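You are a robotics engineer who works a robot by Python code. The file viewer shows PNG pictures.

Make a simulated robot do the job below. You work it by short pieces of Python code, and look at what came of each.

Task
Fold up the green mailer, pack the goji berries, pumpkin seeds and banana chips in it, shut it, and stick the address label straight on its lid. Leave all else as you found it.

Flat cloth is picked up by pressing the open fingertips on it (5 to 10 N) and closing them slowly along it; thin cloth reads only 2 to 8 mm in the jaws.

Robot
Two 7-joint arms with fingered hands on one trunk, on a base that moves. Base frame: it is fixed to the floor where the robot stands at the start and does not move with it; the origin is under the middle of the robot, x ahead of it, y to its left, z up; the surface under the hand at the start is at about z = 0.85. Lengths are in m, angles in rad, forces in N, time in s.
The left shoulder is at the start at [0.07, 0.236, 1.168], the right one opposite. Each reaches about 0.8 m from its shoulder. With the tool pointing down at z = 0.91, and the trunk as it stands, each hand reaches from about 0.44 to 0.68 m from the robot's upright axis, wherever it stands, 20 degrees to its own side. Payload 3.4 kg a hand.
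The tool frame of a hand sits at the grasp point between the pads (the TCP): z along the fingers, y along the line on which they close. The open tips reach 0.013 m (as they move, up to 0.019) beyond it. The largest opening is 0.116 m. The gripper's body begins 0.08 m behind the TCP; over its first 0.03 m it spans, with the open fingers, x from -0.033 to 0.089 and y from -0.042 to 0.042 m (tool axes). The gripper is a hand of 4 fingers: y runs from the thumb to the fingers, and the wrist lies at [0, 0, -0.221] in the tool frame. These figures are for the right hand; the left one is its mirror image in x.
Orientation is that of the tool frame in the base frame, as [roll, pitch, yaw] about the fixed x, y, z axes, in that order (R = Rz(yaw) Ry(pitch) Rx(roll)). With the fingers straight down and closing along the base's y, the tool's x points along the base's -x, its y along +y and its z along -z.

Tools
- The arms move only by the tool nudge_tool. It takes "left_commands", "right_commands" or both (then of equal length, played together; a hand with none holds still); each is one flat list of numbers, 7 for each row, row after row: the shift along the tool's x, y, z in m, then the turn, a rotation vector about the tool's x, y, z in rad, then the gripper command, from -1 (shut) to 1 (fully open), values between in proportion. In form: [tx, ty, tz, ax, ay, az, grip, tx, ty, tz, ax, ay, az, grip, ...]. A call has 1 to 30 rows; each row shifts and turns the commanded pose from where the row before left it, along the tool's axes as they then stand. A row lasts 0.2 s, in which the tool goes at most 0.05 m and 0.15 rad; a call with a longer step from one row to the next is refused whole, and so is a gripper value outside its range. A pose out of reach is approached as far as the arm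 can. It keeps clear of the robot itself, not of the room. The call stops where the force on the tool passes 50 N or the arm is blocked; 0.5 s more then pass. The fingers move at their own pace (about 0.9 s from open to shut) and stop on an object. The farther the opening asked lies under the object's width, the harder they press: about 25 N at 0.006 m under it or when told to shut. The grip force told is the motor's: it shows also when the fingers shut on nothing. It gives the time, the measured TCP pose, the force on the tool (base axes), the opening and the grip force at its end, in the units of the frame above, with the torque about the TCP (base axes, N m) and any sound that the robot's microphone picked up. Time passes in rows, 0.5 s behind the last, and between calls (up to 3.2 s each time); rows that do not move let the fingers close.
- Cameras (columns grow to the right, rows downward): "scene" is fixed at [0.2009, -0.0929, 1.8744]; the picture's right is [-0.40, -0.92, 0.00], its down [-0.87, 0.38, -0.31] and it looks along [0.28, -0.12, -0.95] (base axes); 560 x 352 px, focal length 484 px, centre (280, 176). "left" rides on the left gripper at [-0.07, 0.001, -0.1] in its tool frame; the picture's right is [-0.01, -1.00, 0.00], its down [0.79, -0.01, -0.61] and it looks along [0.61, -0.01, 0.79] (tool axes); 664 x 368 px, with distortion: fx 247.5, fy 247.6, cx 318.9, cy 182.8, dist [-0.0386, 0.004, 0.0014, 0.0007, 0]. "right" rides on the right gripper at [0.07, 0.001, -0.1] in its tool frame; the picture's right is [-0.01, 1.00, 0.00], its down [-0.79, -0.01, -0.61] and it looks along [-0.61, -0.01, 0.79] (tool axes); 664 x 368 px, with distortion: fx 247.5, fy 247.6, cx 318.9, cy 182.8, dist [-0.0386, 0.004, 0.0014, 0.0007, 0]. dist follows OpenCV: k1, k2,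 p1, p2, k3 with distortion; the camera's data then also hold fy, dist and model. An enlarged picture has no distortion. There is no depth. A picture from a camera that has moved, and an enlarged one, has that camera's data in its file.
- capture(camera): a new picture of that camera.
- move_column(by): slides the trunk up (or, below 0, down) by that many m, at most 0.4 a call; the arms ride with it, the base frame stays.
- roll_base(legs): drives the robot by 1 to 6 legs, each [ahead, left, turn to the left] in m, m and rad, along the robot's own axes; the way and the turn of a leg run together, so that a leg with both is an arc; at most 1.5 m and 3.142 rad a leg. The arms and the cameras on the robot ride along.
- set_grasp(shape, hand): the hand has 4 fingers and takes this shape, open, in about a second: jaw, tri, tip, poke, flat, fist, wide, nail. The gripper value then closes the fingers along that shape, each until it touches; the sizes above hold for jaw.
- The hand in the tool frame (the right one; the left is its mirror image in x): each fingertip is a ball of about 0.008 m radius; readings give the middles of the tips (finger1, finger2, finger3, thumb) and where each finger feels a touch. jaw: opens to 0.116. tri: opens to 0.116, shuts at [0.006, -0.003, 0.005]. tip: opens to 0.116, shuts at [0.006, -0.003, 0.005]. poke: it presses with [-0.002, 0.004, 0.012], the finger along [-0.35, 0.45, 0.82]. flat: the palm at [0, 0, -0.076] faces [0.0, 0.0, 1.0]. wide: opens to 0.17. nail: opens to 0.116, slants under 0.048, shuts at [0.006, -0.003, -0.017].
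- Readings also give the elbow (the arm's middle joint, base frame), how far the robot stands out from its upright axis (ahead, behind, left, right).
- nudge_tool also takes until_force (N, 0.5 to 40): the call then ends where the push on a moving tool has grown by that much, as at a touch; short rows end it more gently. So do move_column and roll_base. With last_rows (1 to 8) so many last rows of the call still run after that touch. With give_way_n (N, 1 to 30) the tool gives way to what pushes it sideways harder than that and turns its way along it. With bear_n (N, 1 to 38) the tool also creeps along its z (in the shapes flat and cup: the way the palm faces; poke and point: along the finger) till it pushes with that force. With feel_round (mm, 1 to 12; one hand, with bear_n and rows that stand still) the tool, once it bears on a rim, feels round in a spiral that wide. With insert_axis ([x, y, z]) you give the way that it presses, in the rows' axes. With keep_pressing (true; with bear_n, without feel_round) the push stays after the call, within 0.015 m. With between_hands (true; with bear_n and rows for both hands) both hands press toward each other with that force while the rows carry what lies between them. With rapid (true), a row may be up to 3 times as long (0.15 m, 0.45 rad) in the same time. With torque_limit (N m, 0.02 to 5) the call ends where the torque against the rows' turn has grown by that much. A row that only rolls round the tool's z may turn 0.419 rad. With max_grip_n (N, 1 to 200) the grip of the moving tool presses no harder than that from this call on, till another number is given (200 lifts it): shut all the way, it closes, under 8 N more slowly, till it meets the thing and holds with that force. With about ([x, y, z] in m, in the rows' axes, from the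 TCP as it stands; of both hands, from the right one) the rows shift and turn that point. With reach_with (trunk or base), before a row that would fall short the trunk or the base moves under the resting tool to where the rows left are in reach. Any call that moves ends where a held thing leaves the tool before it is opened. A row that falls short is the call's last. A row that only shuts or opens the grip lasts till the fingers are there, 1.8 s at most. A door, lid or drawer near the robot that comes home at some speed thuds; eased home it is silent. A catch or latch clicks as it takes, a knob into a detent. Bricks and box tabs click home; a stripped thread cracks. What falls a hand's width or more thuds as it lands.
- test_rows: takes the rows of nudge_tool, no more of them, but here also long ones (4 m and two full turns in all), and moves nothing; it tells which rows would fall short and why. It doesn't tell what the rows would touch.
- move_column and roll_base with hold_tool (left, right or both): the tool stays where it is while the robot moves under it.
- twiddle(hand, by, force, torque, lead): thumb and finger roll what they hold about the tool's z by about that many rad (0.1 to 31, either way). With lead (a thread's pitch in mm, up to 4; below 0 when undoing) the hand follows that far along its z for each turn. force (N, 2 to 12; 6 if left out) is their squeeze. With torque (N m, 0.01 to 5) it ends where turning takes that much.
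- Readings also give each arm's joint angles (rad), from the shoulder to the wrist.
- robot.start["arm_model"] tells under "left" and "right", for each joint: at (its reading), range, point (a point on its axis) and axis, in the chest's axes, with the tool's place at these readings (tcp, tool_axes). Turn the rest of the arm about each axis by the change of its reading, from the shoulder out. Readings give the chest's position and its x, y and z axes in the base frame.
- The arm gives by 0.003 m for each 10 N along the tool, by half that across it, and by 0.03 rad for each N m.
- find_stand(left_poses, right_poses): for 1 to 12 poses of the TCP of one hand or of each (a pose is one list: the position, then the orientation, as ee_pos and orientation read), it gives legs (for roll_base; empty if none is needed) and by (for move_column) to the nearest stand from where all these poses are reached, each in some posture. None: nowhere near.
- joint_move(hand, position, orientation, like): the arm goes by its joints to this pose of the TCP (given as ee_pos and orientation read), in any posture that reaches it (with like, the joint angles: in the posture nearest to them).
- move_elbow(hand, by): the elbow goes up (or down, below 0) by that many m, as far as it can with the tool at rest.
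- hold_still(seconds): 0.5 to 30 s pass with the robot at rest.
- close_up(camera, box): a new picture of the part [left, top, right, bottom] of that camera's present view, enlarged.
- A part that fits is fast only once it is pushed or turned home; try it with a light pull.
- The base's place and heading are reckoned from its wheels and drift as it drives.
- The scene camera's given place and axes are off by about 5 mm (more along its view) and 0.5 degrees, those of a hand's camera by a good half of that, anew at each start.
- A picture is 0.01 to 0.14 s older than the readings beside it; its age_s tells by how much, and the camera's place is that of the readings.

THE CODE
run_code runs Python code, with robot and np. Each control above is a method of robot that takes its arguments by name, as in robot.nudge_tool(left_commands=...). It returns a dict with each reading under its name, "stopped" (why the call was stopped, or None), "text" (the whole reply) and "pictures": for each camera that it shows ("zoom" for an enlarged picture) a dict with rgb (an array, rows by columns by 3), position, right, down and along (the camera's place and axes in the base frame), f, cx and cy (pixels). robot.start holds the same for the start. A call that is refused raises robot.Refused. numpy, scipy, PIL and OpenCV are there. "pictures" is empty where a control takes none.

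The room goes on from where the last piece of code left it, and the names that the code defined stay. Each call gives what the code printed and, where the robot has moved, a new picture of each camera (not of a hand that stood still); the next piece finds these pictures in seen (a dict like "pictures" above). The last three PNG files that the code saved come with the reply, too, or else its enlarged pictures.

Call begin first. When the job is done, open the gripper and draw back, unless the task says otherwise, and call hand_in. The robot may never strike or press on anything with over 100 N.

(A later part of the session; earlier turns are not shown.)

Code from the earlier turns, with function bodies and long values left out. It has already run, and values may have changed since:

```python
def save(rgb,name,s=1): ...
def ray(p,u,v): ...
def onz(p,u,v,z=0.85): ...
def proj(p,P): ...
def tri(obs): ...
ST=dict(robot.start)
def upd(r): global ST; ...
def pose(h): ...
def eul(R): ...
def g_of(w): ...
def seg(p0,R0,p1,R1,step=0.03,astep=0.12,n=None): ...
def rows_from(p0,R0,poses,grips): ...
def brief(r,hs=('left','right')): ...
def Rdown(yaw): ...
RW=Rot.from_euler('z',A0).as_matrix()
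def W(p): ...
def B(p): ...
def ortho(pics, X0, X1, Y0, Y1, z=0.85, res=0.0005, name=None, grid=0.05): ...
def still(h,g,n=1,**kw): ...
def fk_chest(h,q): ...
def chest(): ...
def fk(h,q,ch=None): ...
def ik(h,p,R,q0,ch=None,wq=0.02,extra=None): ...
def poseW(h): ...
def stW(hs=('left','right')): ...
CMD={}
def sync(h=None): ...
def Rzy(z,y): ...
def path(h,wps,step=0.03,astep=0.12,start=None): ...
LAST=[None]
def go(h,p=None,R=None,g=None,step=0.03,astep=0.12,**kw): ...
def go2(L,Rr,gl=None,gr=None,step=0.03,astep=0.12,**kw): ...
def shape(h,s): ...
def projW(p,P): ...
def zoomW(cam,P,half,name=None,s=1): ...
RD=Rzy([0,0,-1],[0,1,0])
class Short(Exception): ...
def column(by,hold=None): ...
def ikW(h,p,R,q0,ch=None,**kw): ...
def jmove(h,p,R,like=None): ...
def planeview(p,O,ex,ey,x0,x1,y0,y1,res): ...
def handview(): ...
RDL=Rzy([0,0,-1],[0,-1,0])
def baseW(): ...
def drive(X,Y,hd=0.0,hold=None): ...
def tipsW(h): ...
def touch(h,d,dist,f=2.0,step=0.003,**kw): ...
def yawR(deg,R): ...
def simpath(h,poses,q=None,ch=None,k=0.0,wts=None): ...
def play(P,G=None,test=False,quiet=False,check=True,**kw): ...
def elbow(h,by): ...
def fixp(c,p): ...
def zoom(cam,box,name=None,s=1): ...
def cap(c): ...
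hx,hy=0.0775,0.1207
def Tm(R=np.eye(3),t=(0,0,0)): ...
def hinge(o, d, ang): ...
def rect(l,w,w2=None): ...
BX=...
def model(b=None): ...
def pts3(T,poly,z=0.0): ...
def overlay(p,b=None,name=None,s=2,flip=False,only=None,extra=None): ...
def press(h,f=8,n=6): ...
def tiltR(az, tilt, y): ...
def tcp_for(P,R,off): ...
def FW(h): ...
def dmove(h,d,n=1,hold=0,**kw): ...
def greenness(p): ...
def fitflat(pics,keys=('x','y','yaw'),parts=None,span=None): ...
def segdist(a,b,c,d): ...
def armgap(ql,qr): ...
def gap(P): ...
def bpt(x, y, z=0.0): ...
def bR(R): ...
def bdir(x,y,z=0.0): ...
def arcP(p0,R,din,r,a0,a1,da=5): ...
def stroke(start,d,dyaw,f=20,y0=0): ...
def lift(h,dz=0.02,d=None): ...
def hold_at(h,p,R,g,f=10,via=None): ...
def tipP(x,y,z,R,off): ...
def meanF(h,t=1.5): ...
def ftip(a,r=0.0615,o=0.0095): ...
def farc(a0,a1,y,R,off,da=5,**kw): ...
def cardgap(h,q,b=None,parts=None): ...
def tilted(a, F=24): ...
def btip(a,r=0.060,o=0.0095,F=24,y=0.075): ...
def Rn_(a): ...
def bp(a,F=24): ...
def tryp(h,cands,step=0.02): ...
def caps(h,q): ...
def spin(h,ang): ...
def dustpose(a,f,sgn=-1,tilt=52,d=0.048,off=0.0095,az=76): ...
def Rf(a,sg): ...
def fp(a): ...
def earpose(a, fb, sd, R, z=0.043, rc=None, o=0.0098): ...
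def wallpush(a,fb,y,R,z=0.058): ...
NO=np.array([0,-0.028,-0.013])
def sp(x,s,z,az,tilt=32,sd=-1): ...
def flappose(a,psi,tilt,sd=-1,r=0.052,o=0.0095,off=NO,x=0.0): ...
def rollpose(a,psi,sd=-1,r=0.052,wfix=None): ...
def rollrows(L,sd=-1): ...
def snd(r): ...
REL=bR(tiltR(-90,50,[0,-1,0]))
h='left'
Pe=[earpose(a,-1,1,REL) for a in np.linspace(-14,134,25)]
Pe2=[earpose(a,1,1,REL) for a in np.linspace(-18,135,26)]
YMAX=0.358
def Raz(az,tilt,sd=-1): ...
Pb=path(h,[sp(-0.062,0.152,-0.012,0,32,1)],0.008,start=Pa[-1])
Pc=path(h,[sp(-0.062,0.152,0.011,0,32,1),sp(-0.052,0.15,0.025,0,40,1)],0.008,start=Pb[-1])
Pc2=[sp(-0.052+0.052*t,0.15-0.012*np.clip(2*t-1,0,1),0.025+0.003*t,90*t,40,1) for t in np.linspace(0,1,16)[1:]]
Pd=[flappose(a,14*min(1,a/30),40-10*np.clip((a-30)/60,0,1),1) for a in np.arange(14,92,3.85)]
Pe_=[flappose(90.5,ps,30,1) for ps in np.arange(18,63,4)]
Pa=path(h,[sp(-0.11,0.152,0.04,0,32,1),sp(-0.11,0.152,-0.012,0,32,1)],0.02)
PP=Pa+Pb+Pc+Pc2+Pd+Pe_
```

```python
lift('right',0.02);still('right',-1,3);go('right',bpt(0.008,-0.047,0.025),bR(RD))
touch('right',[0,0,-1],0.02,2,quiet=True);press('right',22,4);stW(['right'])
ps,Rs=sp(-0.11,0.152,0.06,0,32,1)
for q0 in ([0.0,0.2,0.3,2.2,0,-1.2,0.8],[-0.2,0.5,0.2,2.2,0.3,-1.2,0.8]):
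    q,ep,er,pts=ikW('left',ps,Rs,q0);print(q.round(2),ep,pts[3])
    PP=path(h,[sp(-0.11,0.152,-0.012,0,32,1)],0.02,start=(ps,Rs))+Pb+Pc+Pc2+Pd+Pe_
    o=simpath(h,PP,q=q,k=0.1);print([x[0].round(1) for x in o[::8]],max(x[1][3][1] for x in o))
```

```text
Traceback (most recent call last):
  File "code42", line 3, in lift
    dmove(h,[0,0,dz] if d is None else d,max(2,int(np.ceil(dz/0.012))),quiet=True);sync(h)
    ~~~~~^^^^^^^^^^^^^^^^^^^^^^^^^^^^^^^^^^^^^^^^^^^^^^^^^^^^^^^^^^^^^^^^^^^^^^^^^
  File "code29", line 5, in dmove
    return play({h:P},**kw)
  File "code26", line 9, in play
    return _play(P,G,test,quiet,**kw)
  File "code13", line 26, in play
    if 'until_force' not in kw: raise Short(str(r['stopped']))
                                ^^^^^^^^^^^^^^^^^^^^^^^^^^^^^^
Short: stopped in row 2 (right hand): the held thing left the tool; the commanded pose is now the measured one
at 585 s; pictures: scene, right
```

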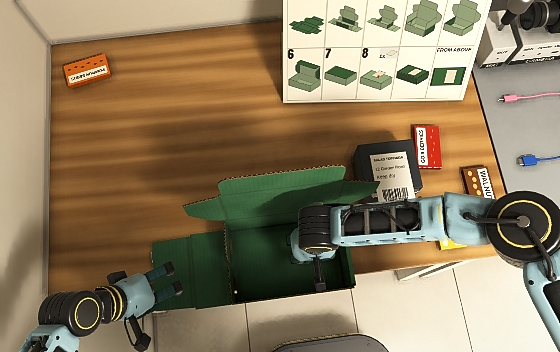

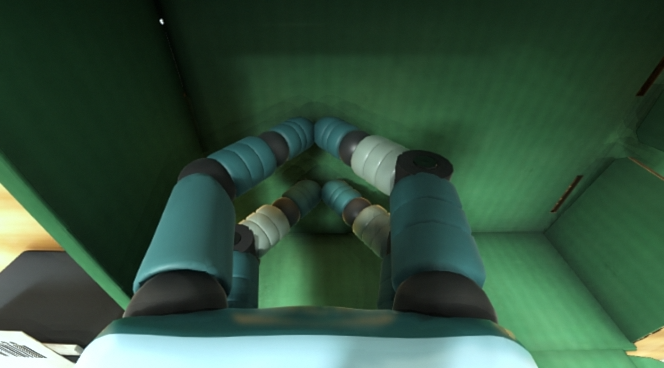

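```python
sync();still('right',-1,3,max_grip_n=200);go('right',bpt(0.008,-0.047,0.025),bR(RD))
touch('right',[0,0,-1],0.02,2,quiet=True);press('right',22,4);stW(['right'])
ps,Rs=sp(-0.11,0.152,0.06,0,32,1)
for q0 in ([0.0,0.2,0.3,2.2,0,-1.2,0.8],[-0.2,0.5,0.2,2.2,0.3,-1.2,0.8]):
    q,ep,er,pts=ikW('left',ps,Rs,q0);print(q.round(2),ep,pts[3])
    PP=path(h,[sp(-0.11,0.152,-0.012,0,32,1)],0.02,start=(ps,Rs))+Pb+Pc+Pc2+Pd+Pe_
    o=simpath(h,PP,q=q,k=0.1);print([x[0].round(1) for x in o[::8]],max(x[1][3][1] for x in o))
overlay(zoom('scene',[130,190,370,341]),name='b.png')
```

```text
right p [ 0.3699 -0.1248  0.8664] y [-0.  1.  0.] z [ 0.  0. -1.] F [-0.8 -1.3 22.3] op 0.0 elb [ 0.3   -0.381  1.234] q [ 1.42 -0.   -2.05  1.35  1.52 -1.07 -0.17]
[-0.83  0.38  0.45  2.39  0.59 -1.1  -0.01] 2.6390102704619376e-05 [-0.1404  0.1771  1.0997]
[array([-0.8,  0.4,  0.4,  2.3,  0.6, -1. , -0. ]), array([-0.6,  0.5,  0.2,  2.1,  0.5, -0.9,  0.1]), array([-0.7,  0.6,  0.3,  2.2,  0.6, -0.8,  0.1]), array([-0.5,  1.1,  0. ,  1.8,  1.7, -0.8, -1.1]), array([ 0.1,  1. , -0.3,  1.5,  1.8, -1.3, -1.6]), array([ 0.1,  1.1, -0.3,  1.8,  1.7, -1.3, -1.3]), array([ 0.3,  1.1, -0.5,  2. ,  1.6, -1.4, -1. ]), array([ 0.5,  1. , -0.6,  2. ,  1.4, -1.4, -0.9])] 0.3151775222264018
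[-0.91  0.54  0.44  2.39  0.59 -1.01  0.15] 3.1863797150518375e-05 [-0.1392  0.2147  1.127 ]
[array([-0.9,  0.5,  0.4,  2.3,  0.6, -1. ,  0.1]), array([-0.7,  0.6,  0.2,  2.1,  0.5, -0.9,  0.2]), array([-0.8,  0.7,  0.2,  2.2,  0.6, -0.7,  0.2]), array([-0.5,  1.3, -0. ,  1.8,  1.9, -0.7, -1.2]), array([ 0.1,  1.1, -0.4,  1.5,  1.8, -1.3, -1.6]), array([ 0.2,  1.2, -0.4,  1.8,  1.8, -1.3, -1.3]), array([ 0.3,  1.1, -0.5,  2. ,  1.6, -1.3, -1. ]), array([ 0.5,  1. , -0.7,  2. ,  1.5, -1.4, -0.9])] 0.33098477333413706
at 589 s; pictures: scene, right, b.png
```

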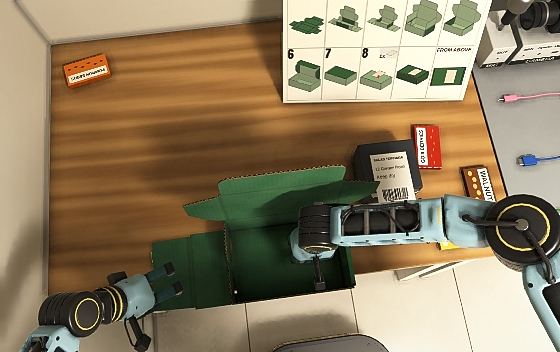

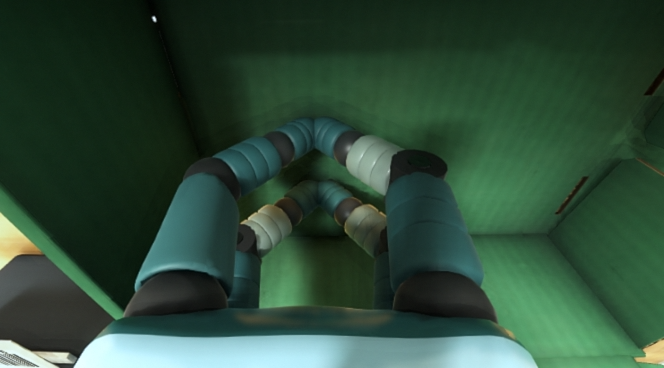

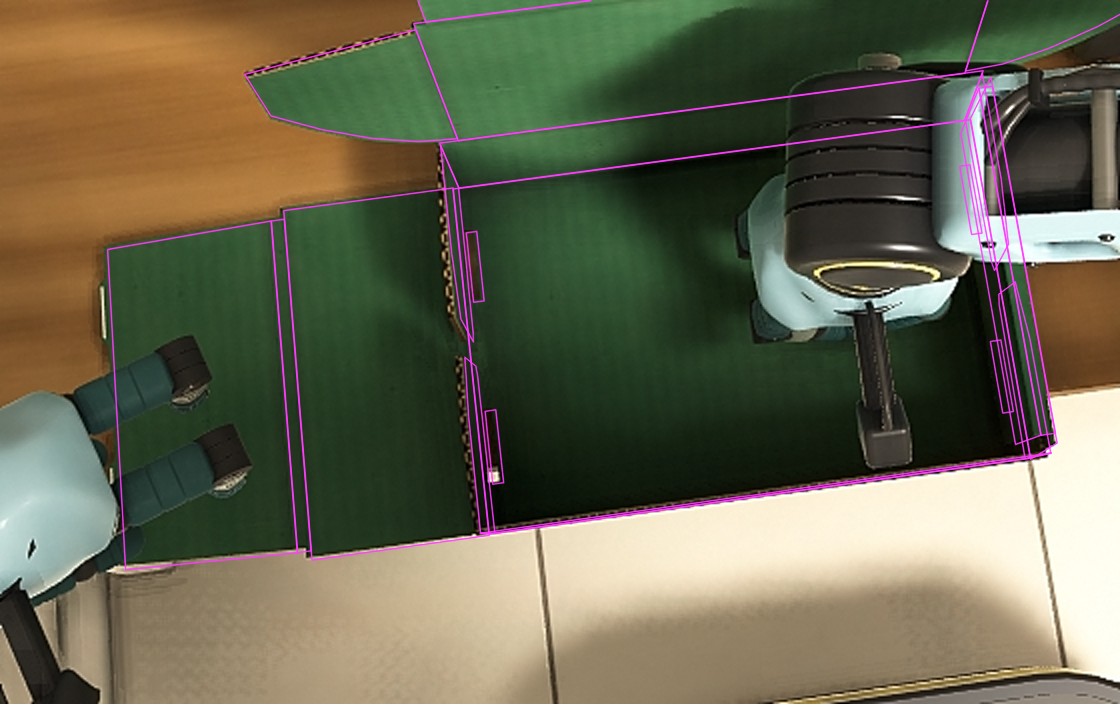

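```python
go(h,[0.29,0.18,0.99],Raz(45,25,1))
ps2=np.array([0.29,0.18,0.97]);Rs2=Raz(20,20,1)
q,ep,er,pts=ikW('left',ps2,Rs2,[-0.6,0.4,0.3,2.3,0.6,-1.3,0.0]);print(q.round(2),ep,pts[3])
qa=np.array(ST['left_joint angles']);print(qa)
for t in np.linspace(0,1,7):
    p,R,pts,_=fk('left',qa+(q-qa)*t);print(W(p).round(3),(pts@RW)[3].round(3),(pts@RW)[5].round(3))
```

```text
[-0.58  0.6   0.51  2.4   0.87 -1.58 -0.18] 1.137739393982102e-06 [-0.0723  0.23    1.0909]
[ 1.634  2.004 -1.984  2.323  1.513 -0.941 -0.522]
[0.287 0.182 0.991] [-0.065  0.324  1.269] [0.22  0.247 1.191]
[0.309 0.167 1.001] [0.    0.338 1.295] [0.26  0.2   1.215]
[0.333 0.106 1.006] [0.06  0.337 1.274] [0.284 0.137 1.219]
[0.347 0.042 1.014] [0.089 0.323 1.219] [0.289 0.093 1.221]
[0.356 0.02  1.023] [0.074 0.3   1.154] [0.286 0.091 1.221]
[0.352 0.069 1.011] [0.016 0.269 1.103] [0.27  0.134 1.206]
[0.29 0.18 0.97] [-0.072  0.23   1.091] [0.219 0.206 1.178]
at 590 s; pictures: scene, left
```

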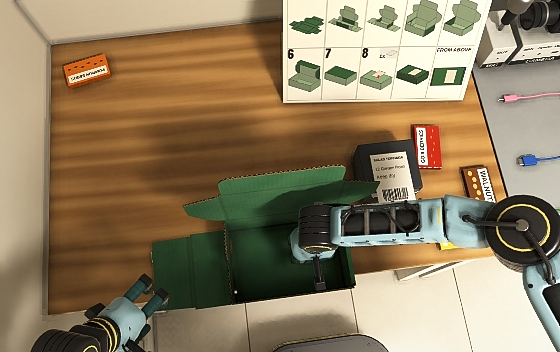

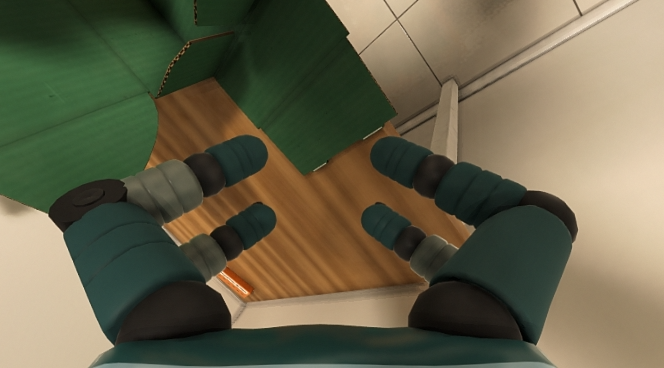

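```python
def repost(h,p,R,qt,n=4):
    qa=np.array(ST[h+'_joint angles'])
    for t in np.linspace(0,1,n+1)[1:]:
        qi,ep,er,pts=ikW(h,p,R,qa+(np.array(qt)-qa)*t)
        if h=='left' and pts[3][1]>YMAX: raise Short('elbow')
        jmove(h,p,R,qi)
    stW([h])
repost('left',ps2,Rs2,q)
Pa=path(h,[sp(-0.11,0.152,0.04,0,32,1),sp(-0.11,0.152,-0.012,0,32,1)],0.02)
PP=Pa+Pb+Pc+Pc2+Pd+Pe_
ok=play({h:PP},test=True);print([x[0].round(1) for x in simpath(h,PP,k=0.1)[::8]],gap({h:PP}))
if ok:
    play({h:Pa});play({h:Pb},until_force=3);play({h:Pc});print(meanF(h,0.5),LAST[0].get('left_touch'))
```

```text
left p [0.2912 0.1795 0.9689] y [ 0.88 -0.32  0.34] z [ 0.32 -0.12 -0.94] F [ 0.7 -0.   0.3] op 0.0486 elb [-0.075  0.227  1.094] q [-0.59  0.6   0.52  2.4   0.88 -1.57 -0.19]
left elbow/wrist max Y 0.310
test: every row is in reach
[array([-0.7,  0.5,  0.5,  2.4,  0.8, -1.5, -0.2]), array([-0.7,  0.4,  0.3,  2.1,  0.5, -0.9, -0.1]), array([-0.7,  0.5,  0.3,  2.2,  0.5, -1. ,  0.1]), array([-0.7,  1. ,  0.2,  2. ,  1.4, -0.6, -0.7]), array([-0. ,  1. , -0.2,  1.5,  1.7, -1.3, -1.6]), array([ 0.1,  1.1, -0.3,  1.7,  1.8, -1.3, -1.4]), array([ 0.2,  1.1, -0.4,  1.9,  1.6, -1.3, -1.1]), array([ 0.4,  1. , -0.6,  2. ,  1.5, -1.4, -0.9]), array([ 0.5,  0.9, -0.7,  2. ,  1.4, -1.3, -0.8])] 0.018
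[-0.0692 -0.1233 -0.9   ] [None, None, None, [-0.0211, -0.0362, -0.0331]]
at 604 s; pictures: scene, left
```

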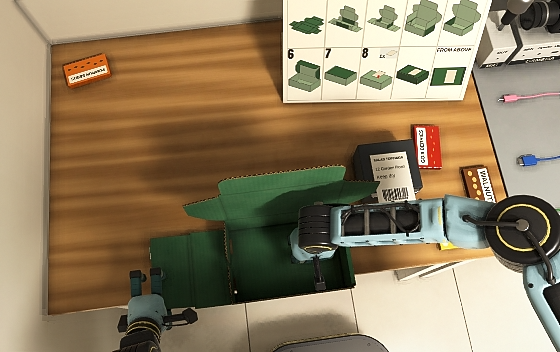

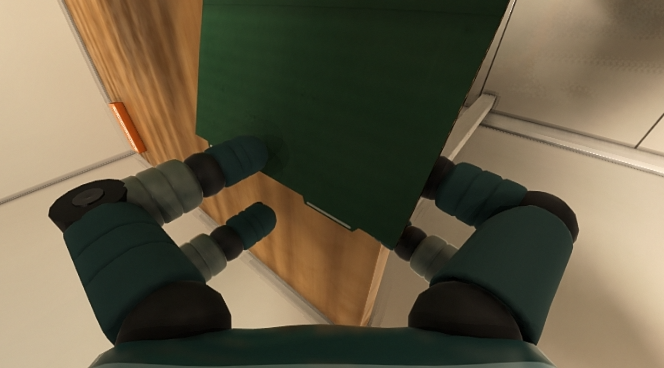

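```python
play({h:Pc2});print(LAST[0].get('left_touch'))
play({h:Pd});print(meanF(h,0.5),LAST[0].get('left_touch'))
overlay(cap('left'),dict(sL=90.5,rL=7,iL=7),name='a.png',flip=True)
play({h:Pe_});print(meanF(h,0.5),LAST[0].get('left_touch'))
overlay(cap('left'),dict(sL=90.5,rL=31,iL=31),name='b.png',flip=True)
play({h:[flappose(90.5-32*t,62-38*t,30,1) for t in np.linspace(0,1,12)[1:]]})
overlay(cap('left'),dict(sL=63,rL=14,iL=14),name='c.png',flip=True)
```

```text
[None, None, None, [-0.02, -0.023, -0.0172]]
[-0.5323  0.7852  0.2   ] [None, None, [0.0196, -0.0235, -0.0096], [-0.0185, -0.0245, -0.0077]]
[-0.3247  1.1552  2.4   ] [None, None, None, [-0.0186, -0.0278, -0.0036]]
at 618 s; pictures: scene, left, a.png, b.png, c.png
```

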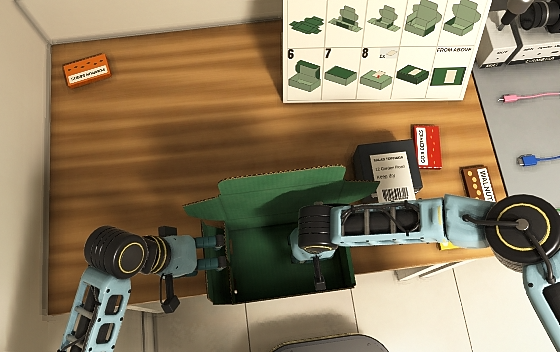

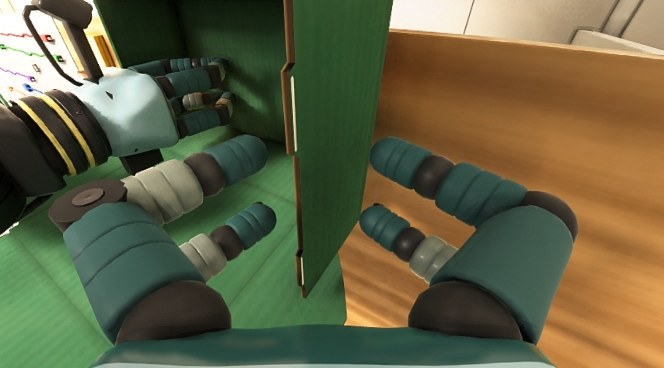

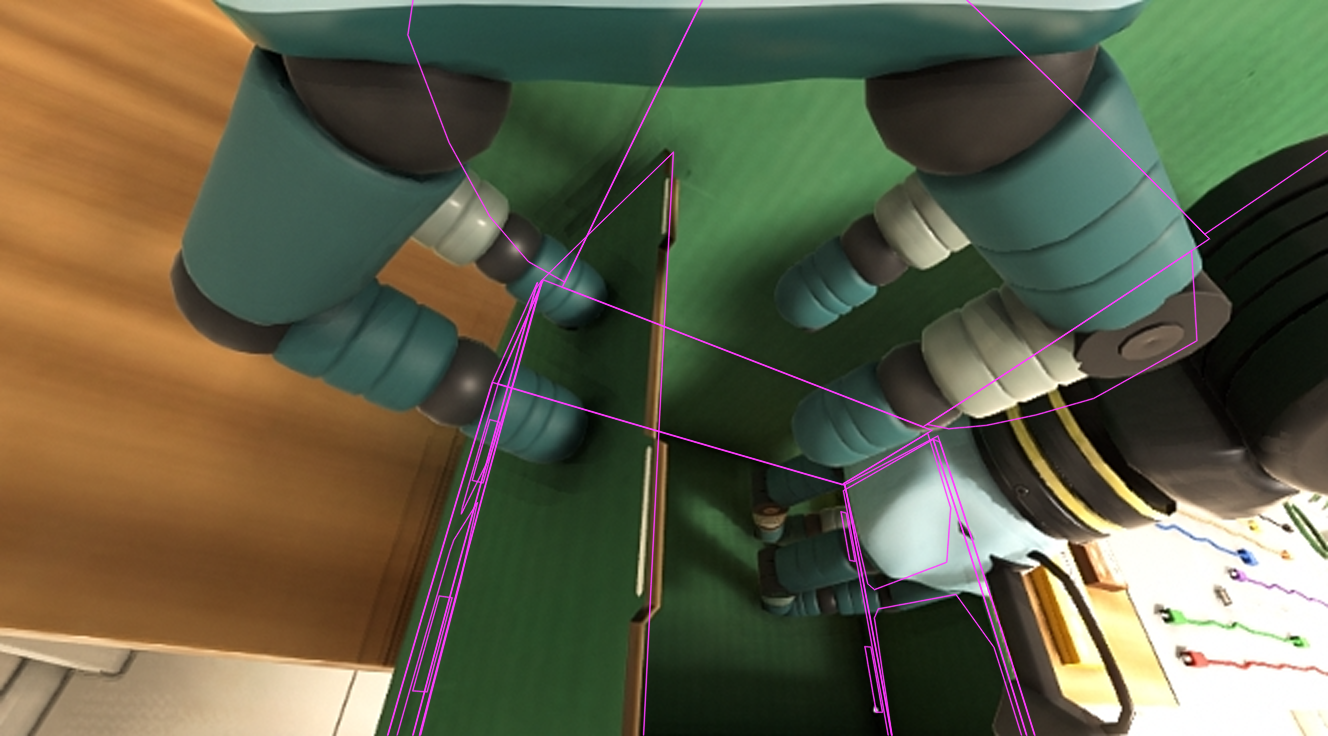

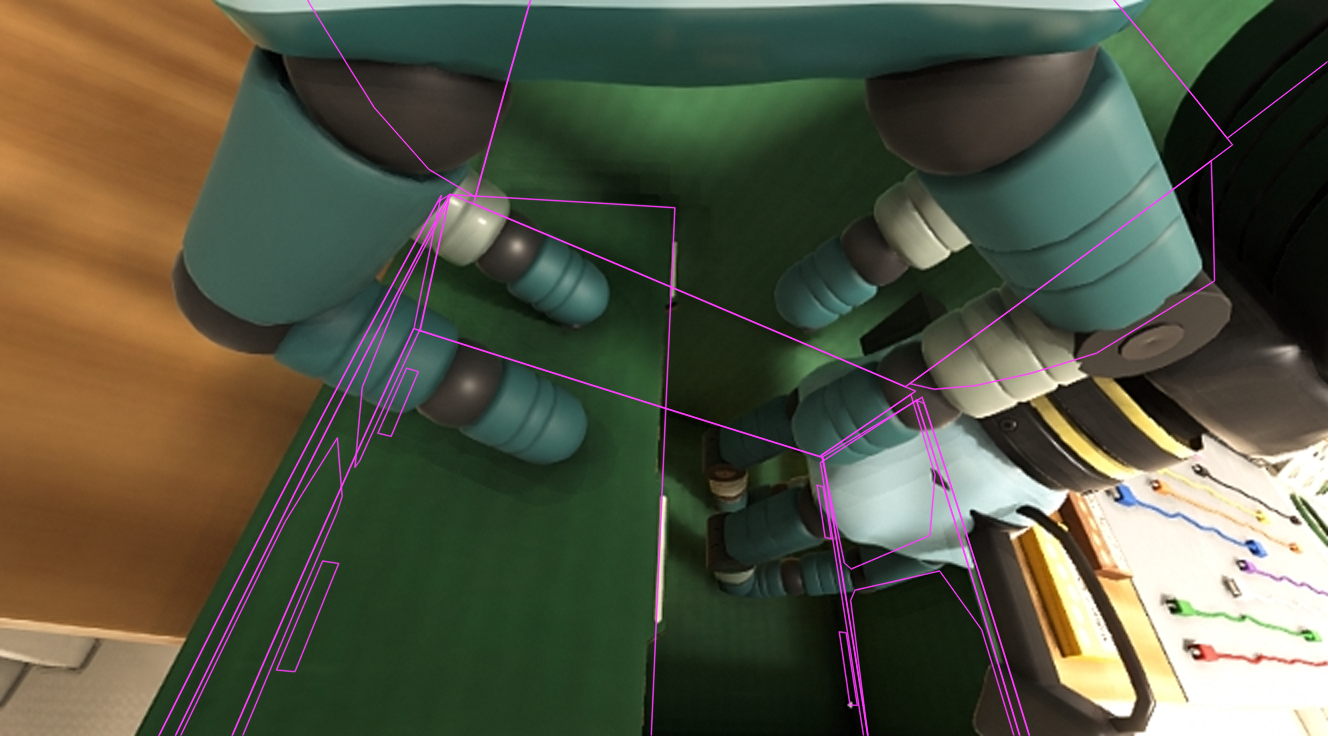

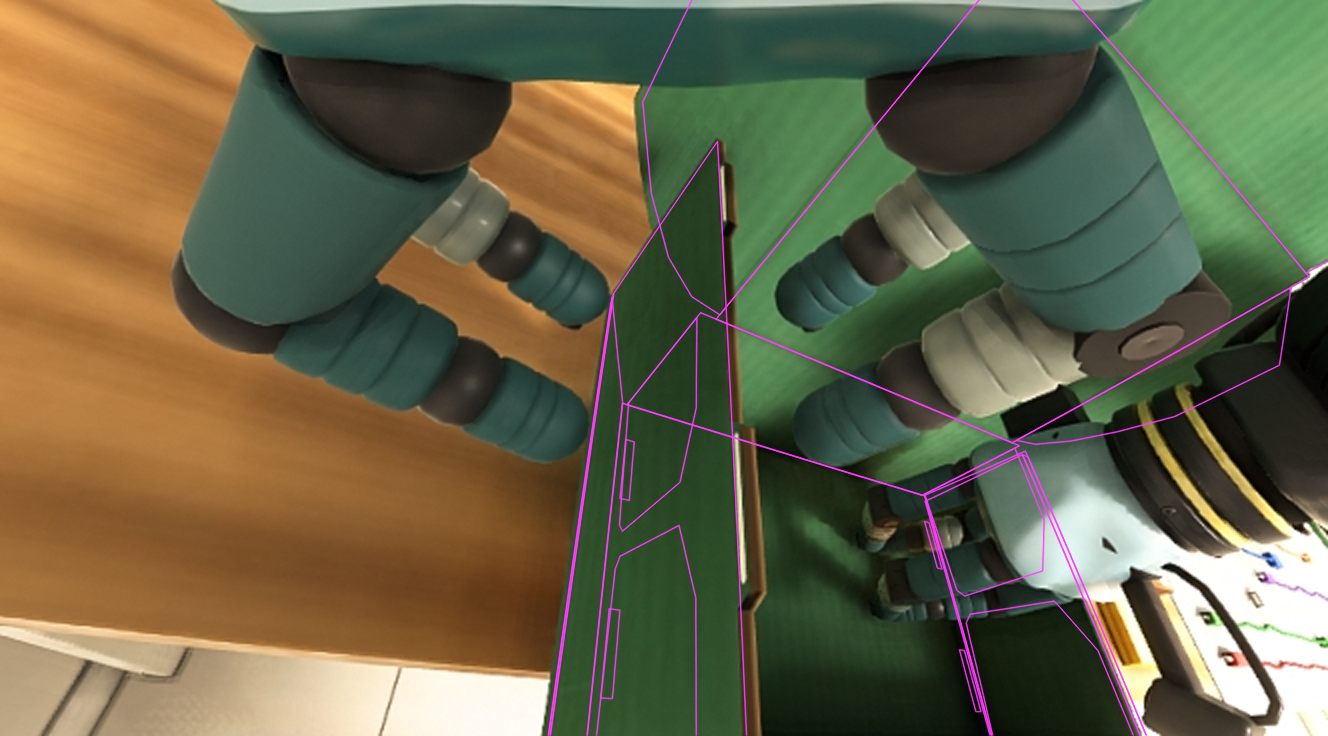

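```python
dmove(h,[0,0,0.05],3);shape(h,'jaw');still(h,g_of(0.062),max_grip_n=20)
s0=rollpose(52,28,1)[0]
Pa=path(h,[(s0[0]+[0,0,0.065],s0[1]),s0],0.015)
LL=[(52+38.5*t,28+17*t) for t in np.linspace(0,1,10)[1:]]+[(90.5,ps) for ps in np.arange(50,151,5)]
Pr_,Gr_=rollrows(LL,1)
Rv=Raz(90,0,1);ws=[0.030,0.025,0.020,0.015,0.010,0.004]
Pq=[(bpt(0,hy+0.0108-0.008-max(w,0.009)/2,0.044+0.0004*i),Rv) for i,w in enumerate(ws)]
print(Pr_[-1][0],Pq[0][0],Pq[-1][0])
if play({h:Pa+Pr_+Pq},test=True):
    print(gap({h:Pa+Pr_+Pq}))
    play({h:Pa});play({h:Pr_},{h:Gr_});print(meanF(h,0.5),LAST[0].get('left_touch'),ST['left_opening'])
    for P_,w in zip(Pq,ws):
        r=play({h:[P_,P_]},{h:g_of(w)});print(w,FW(h).round(1),ST['left_opening'],r.get('left_touch'),snd(r))
    zoomW('right',bpt(0.0,0.114,0.003),100,'a.png',2)
```

```text
[0.3607 0.0279 0.8954] [0.3607 0.0305 0.894 ] [0.3607 0.041  0.896 ]
left elbow/wrist max Y 0.310
test: every row is in reach
0.043
[1.3332 3.3871 3.9   ] [[-0.0194, 0.0096, 0.0056], [0.0189, 0.0101, 0.0051], [0.0186, -0.0158, 0.0029], [-0.019, -0.0144, 0.0028]] 0.0325
0.03 [-0.8  6.2  4.1] 0.0264 [[-0.0193, 0.0092, 0.0051], [0.019, 0.0096, 0.0052], [0.0191, -0.0149, 0.0029], [-0.018, -0.0132, 0.0039]] []
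0.025 [-0.3  2.4  2. ] 0.0249 [[-0.0189, 0.01, 0.0052], [0.0193, 0.0095, 0.0053], [0.0188, -0.0124, 0.0035], [-0.0188, -0.0116, 0.0035]] []
0.02 [ 0.2  3.  -0.2] 0.0234 [[-0.0195, 0.0104, 0.0043], [0.0196, 0.0094, 0.0055], [0.0192, -0.011, 0.003], [-0.0191, -0.0106, 0.0027]] []
0.015 [-0.7 -1.   0.1] 0.0223 [[-0.0196, 0.0084, 0.0038], [0.0191, 0.0096, 0.0027], [0.019, -0.0093, 0.0025], [-0.0189, -0.0106, 0.0012]] []
0.01 [ 2.2  2.3 -1. ] 0.0187 [[-0.0189, 0.0049, 0.0009], [0.0189, 0.0044, 0.0016], [0.0183, -0.0053, 0.002], [-0.0195, -0.0054, 0.0008]] []
0.004 [ 2.7  0.5 -1.6] 0.0187 [[-0.0188, 0.0038, 0.0008], [0.0193, 0.0041, 0.0015], [0.0189, -0.0068, 0.002], [-0.0188, -0.0065, 0.0009]] []
at 638 s; pictures: scene, left, a.png
```

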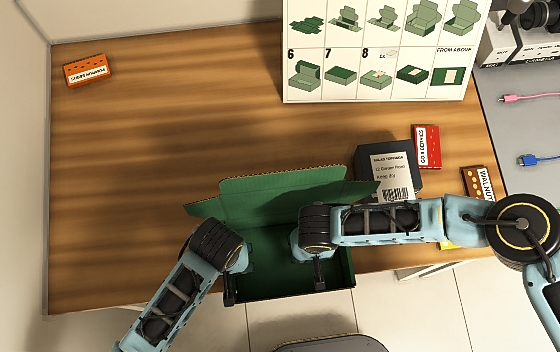

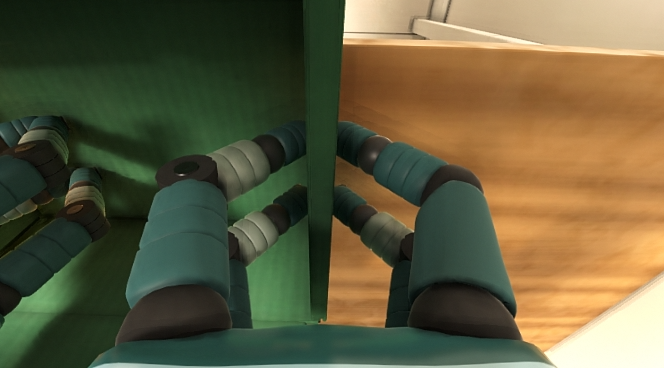

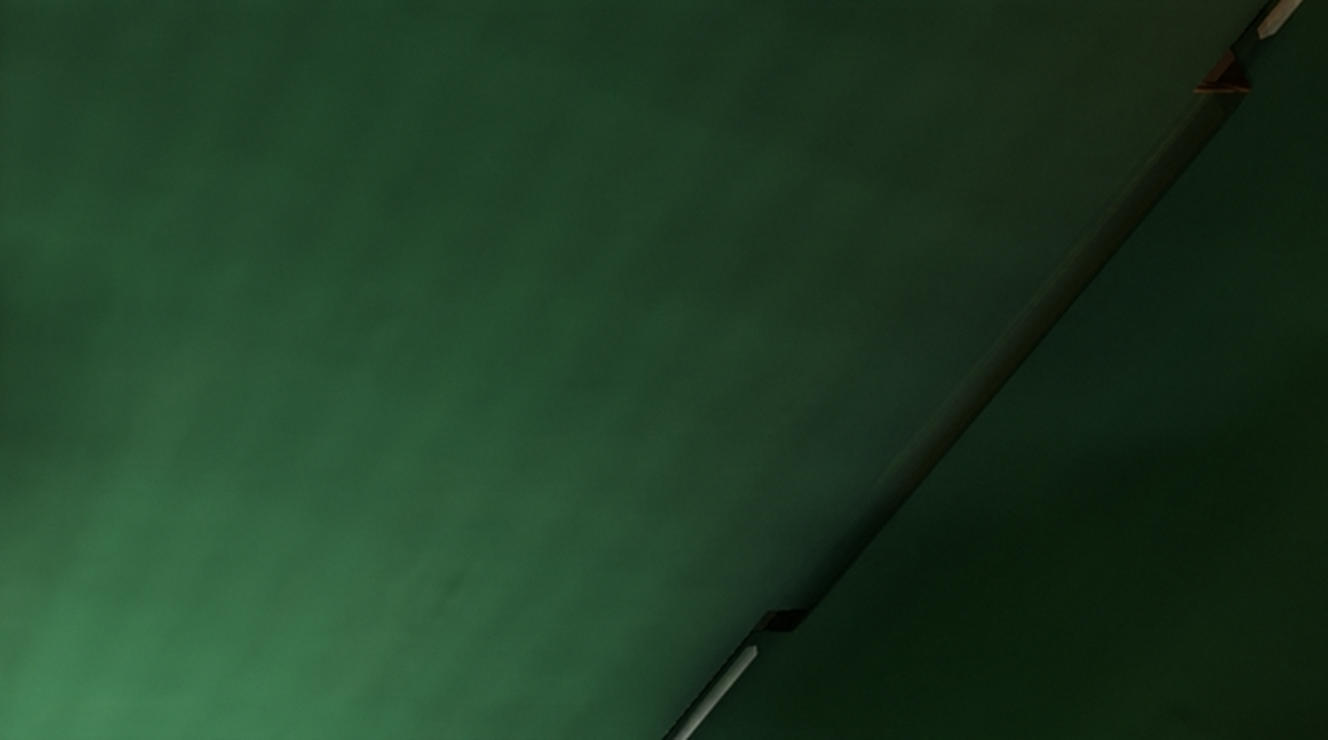

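```python
r=still(h,g_of(0.032),3);print(snd(r),r.get('left_touch'),FW(h))
zoomW('right',bpt(0.0,0.114,0.003),100,'a.png',2)
```

```text
['heard: click, click'] None [0.0302 0.6317 0.7   ]
at 640 s; pictures: scene, left, a.png
```

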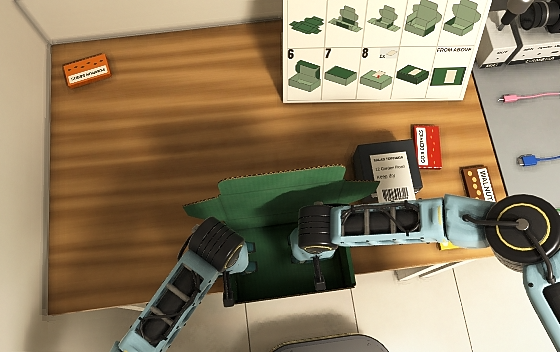

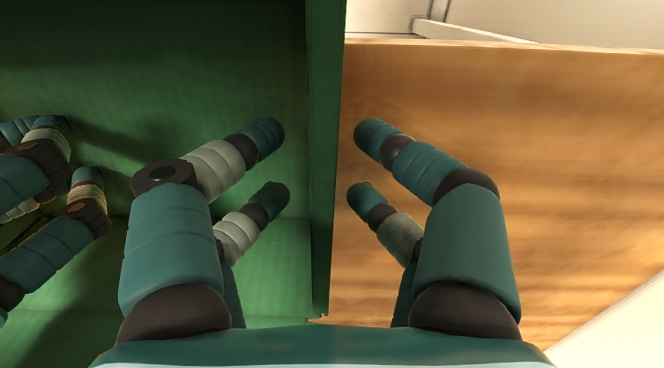

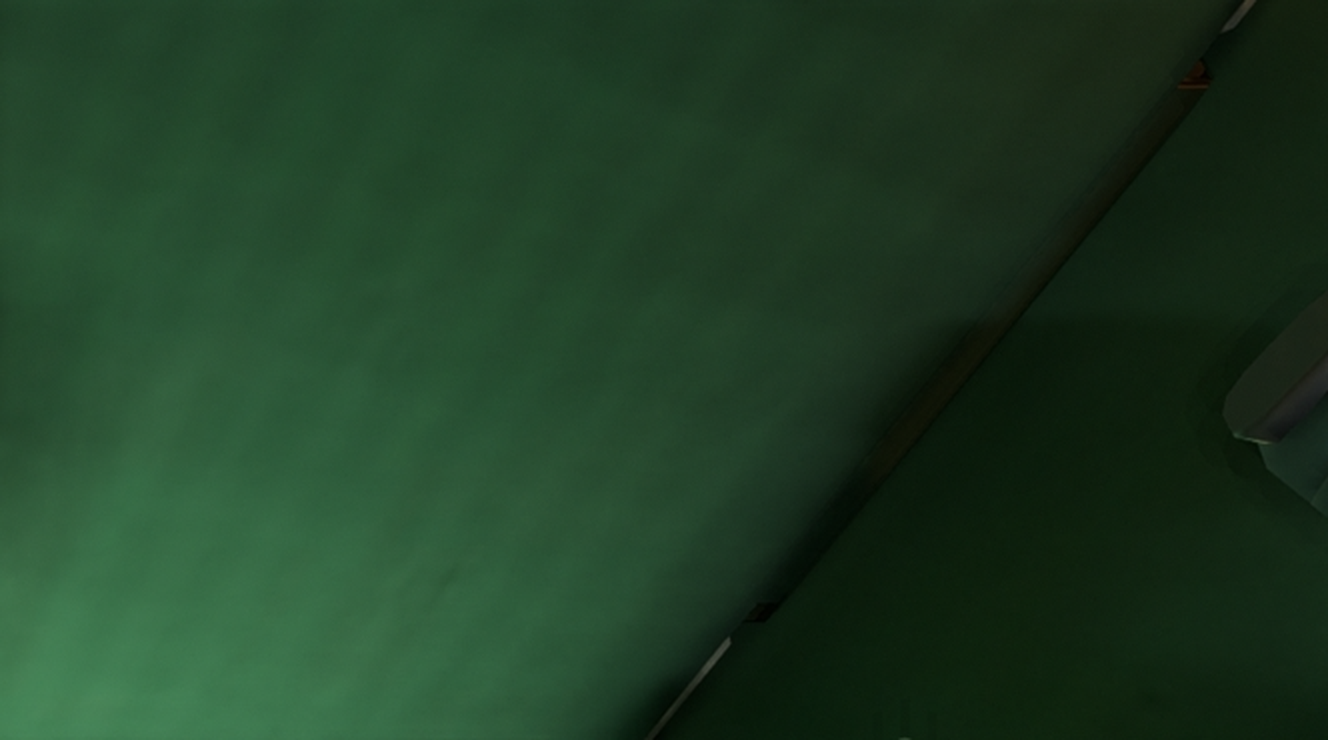

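```python
BX.update(sL=90,rL=90,iL=90)
lift('right',0.03);go('right',CMD['right'][0]+[-0.02,0,0.1]);go('right',[0.33,-0.3,1.02],RD,1)
sync('left');go('left',bpt(0,0.1175,0.05),Rv);still('left',-1,1,max_grip_n=12);print(ST['left_opening'],FW('left'))
dmove('left',[0.06,0.02,0.001],8);print(FW('left'),snd(LAST[0]))
still('left',g_of(0.03));dmove('left',[0,0,0.08],4);go('left',[0.36,0.14,1.0],RDL,1)
BX.update(x=BX['x']+0.06,y=BX['y']+0.02)
zs=zoom('scene',[160,130,390,275]);overlay(zs,name='a.png');save(zs['rgb'],'b.png',2);stW()
```

```text
0.0073 [ 0.397  -0.3039 -0.1   ]
[-0.1082  0.3851 -0.1   ] []
  left p [0.3591 0.1407 1.0002] y [ 0.01 -1.    0.  ] z [ 0.01 -0.   -1.  ] F [ 0.4 -0.1 -0.2] op 0.1162 elb [0.1   0.305 1.189] q [ 0.39  1.13 -0.48  2.07  1.19 -1.71 -0.91]
  right p [ 0.3279 -0.3003  1.0192] y [0. 1. 0.] z [ 0.  0. -1.] F [0.2 0.2 0.6] op 0.1149 elb [ 0.243 -0.576  1.337] q [ 1.8   0.76 -1.99  2.17  1.56 -1.26 -0.18]
at 653 s; pictures: scene, right, left, a.png, b.png
```

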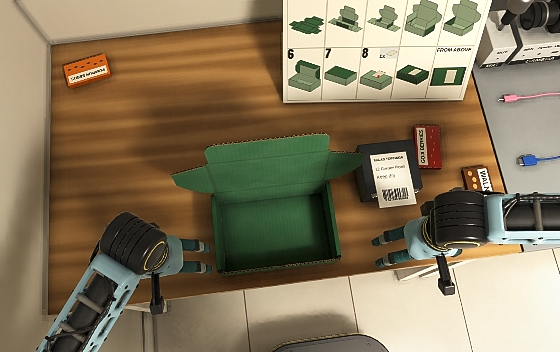

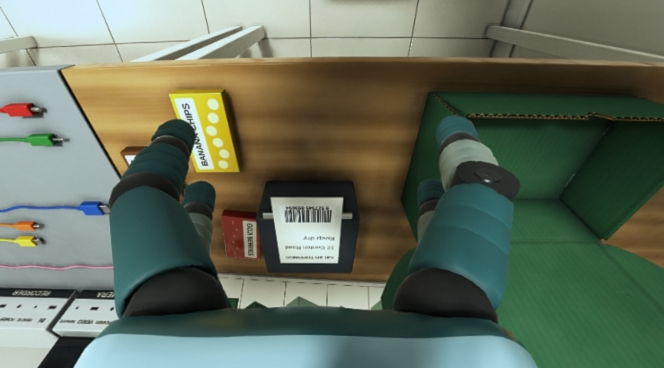

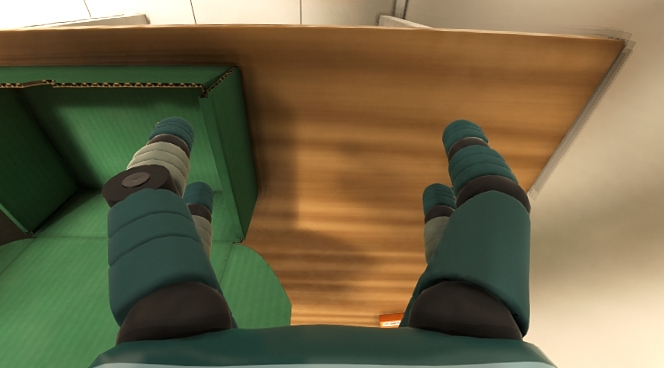

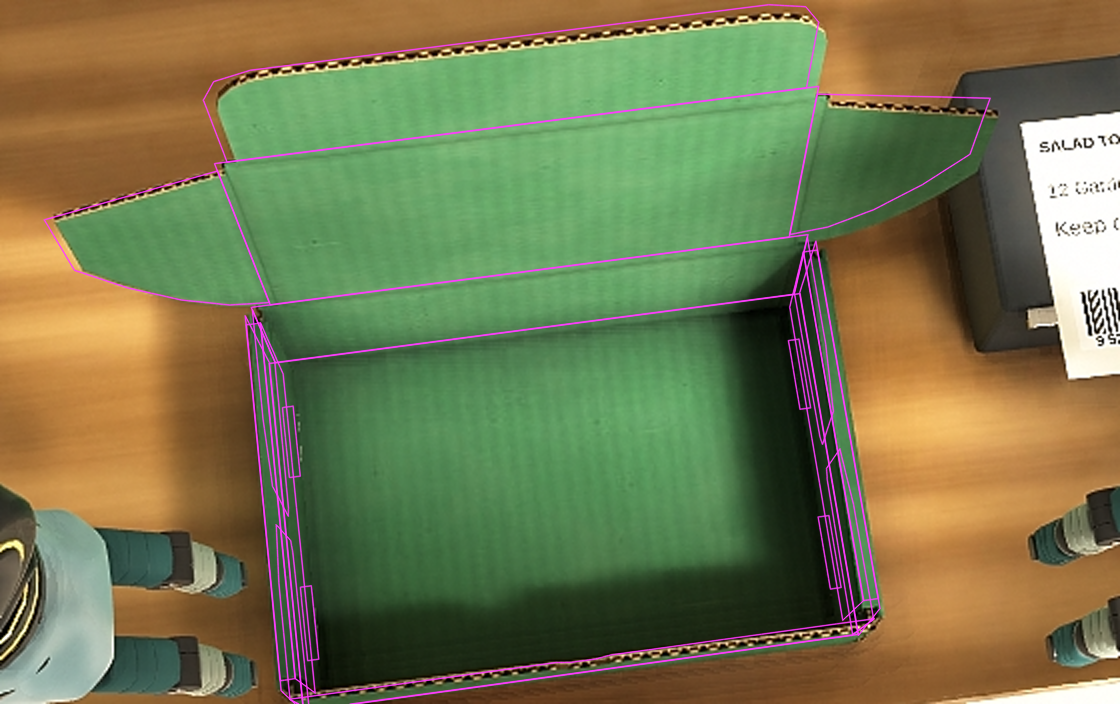

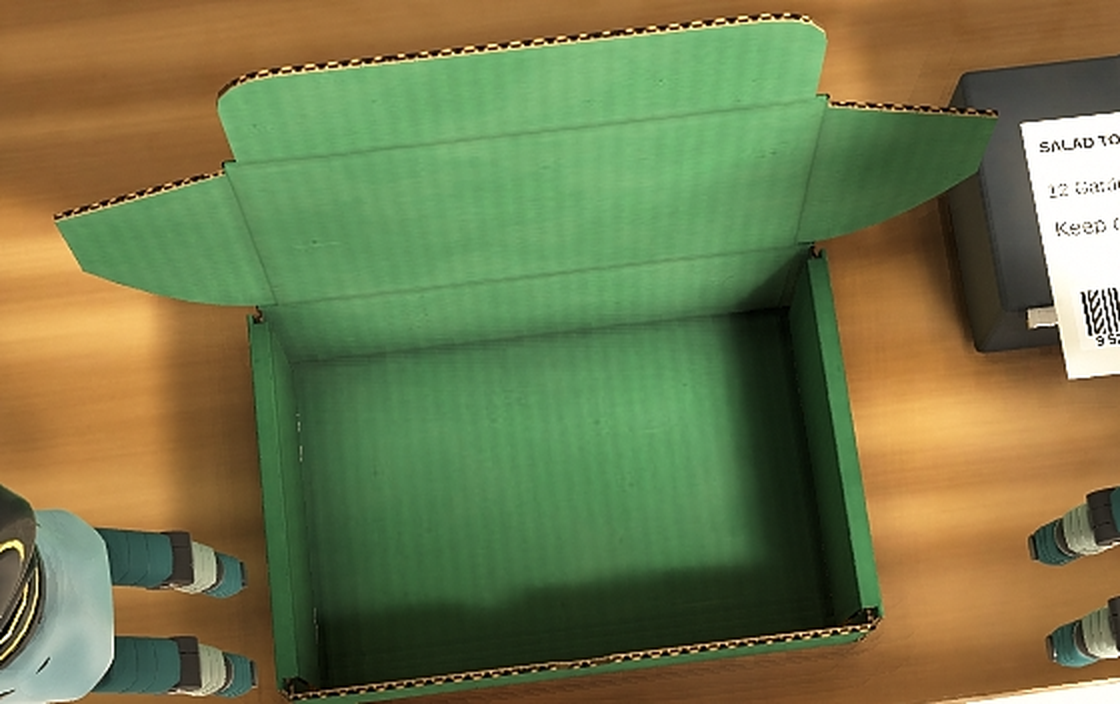

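```python
BX.update(x=0.4195,y=-0.060,yaw=-0.7,F=88)
go('right',[0.45,-0.43,1.03],RD)
zr=zoomW('right',[0.56,-0.425,0.86],70);save(zr['rgb'],'a.png',2)
zg=zoomW('scene',[0.56,-0.425,0.86],48);save(zg['rgb'],'b.png',2)
zp=zoomW('scene',[0.865,0.333,0.86],48);save(zp['rgb'],'c.png',2)
```

```text
at 655 s; pictures: scene, right, a.png, b.png, c.png
```

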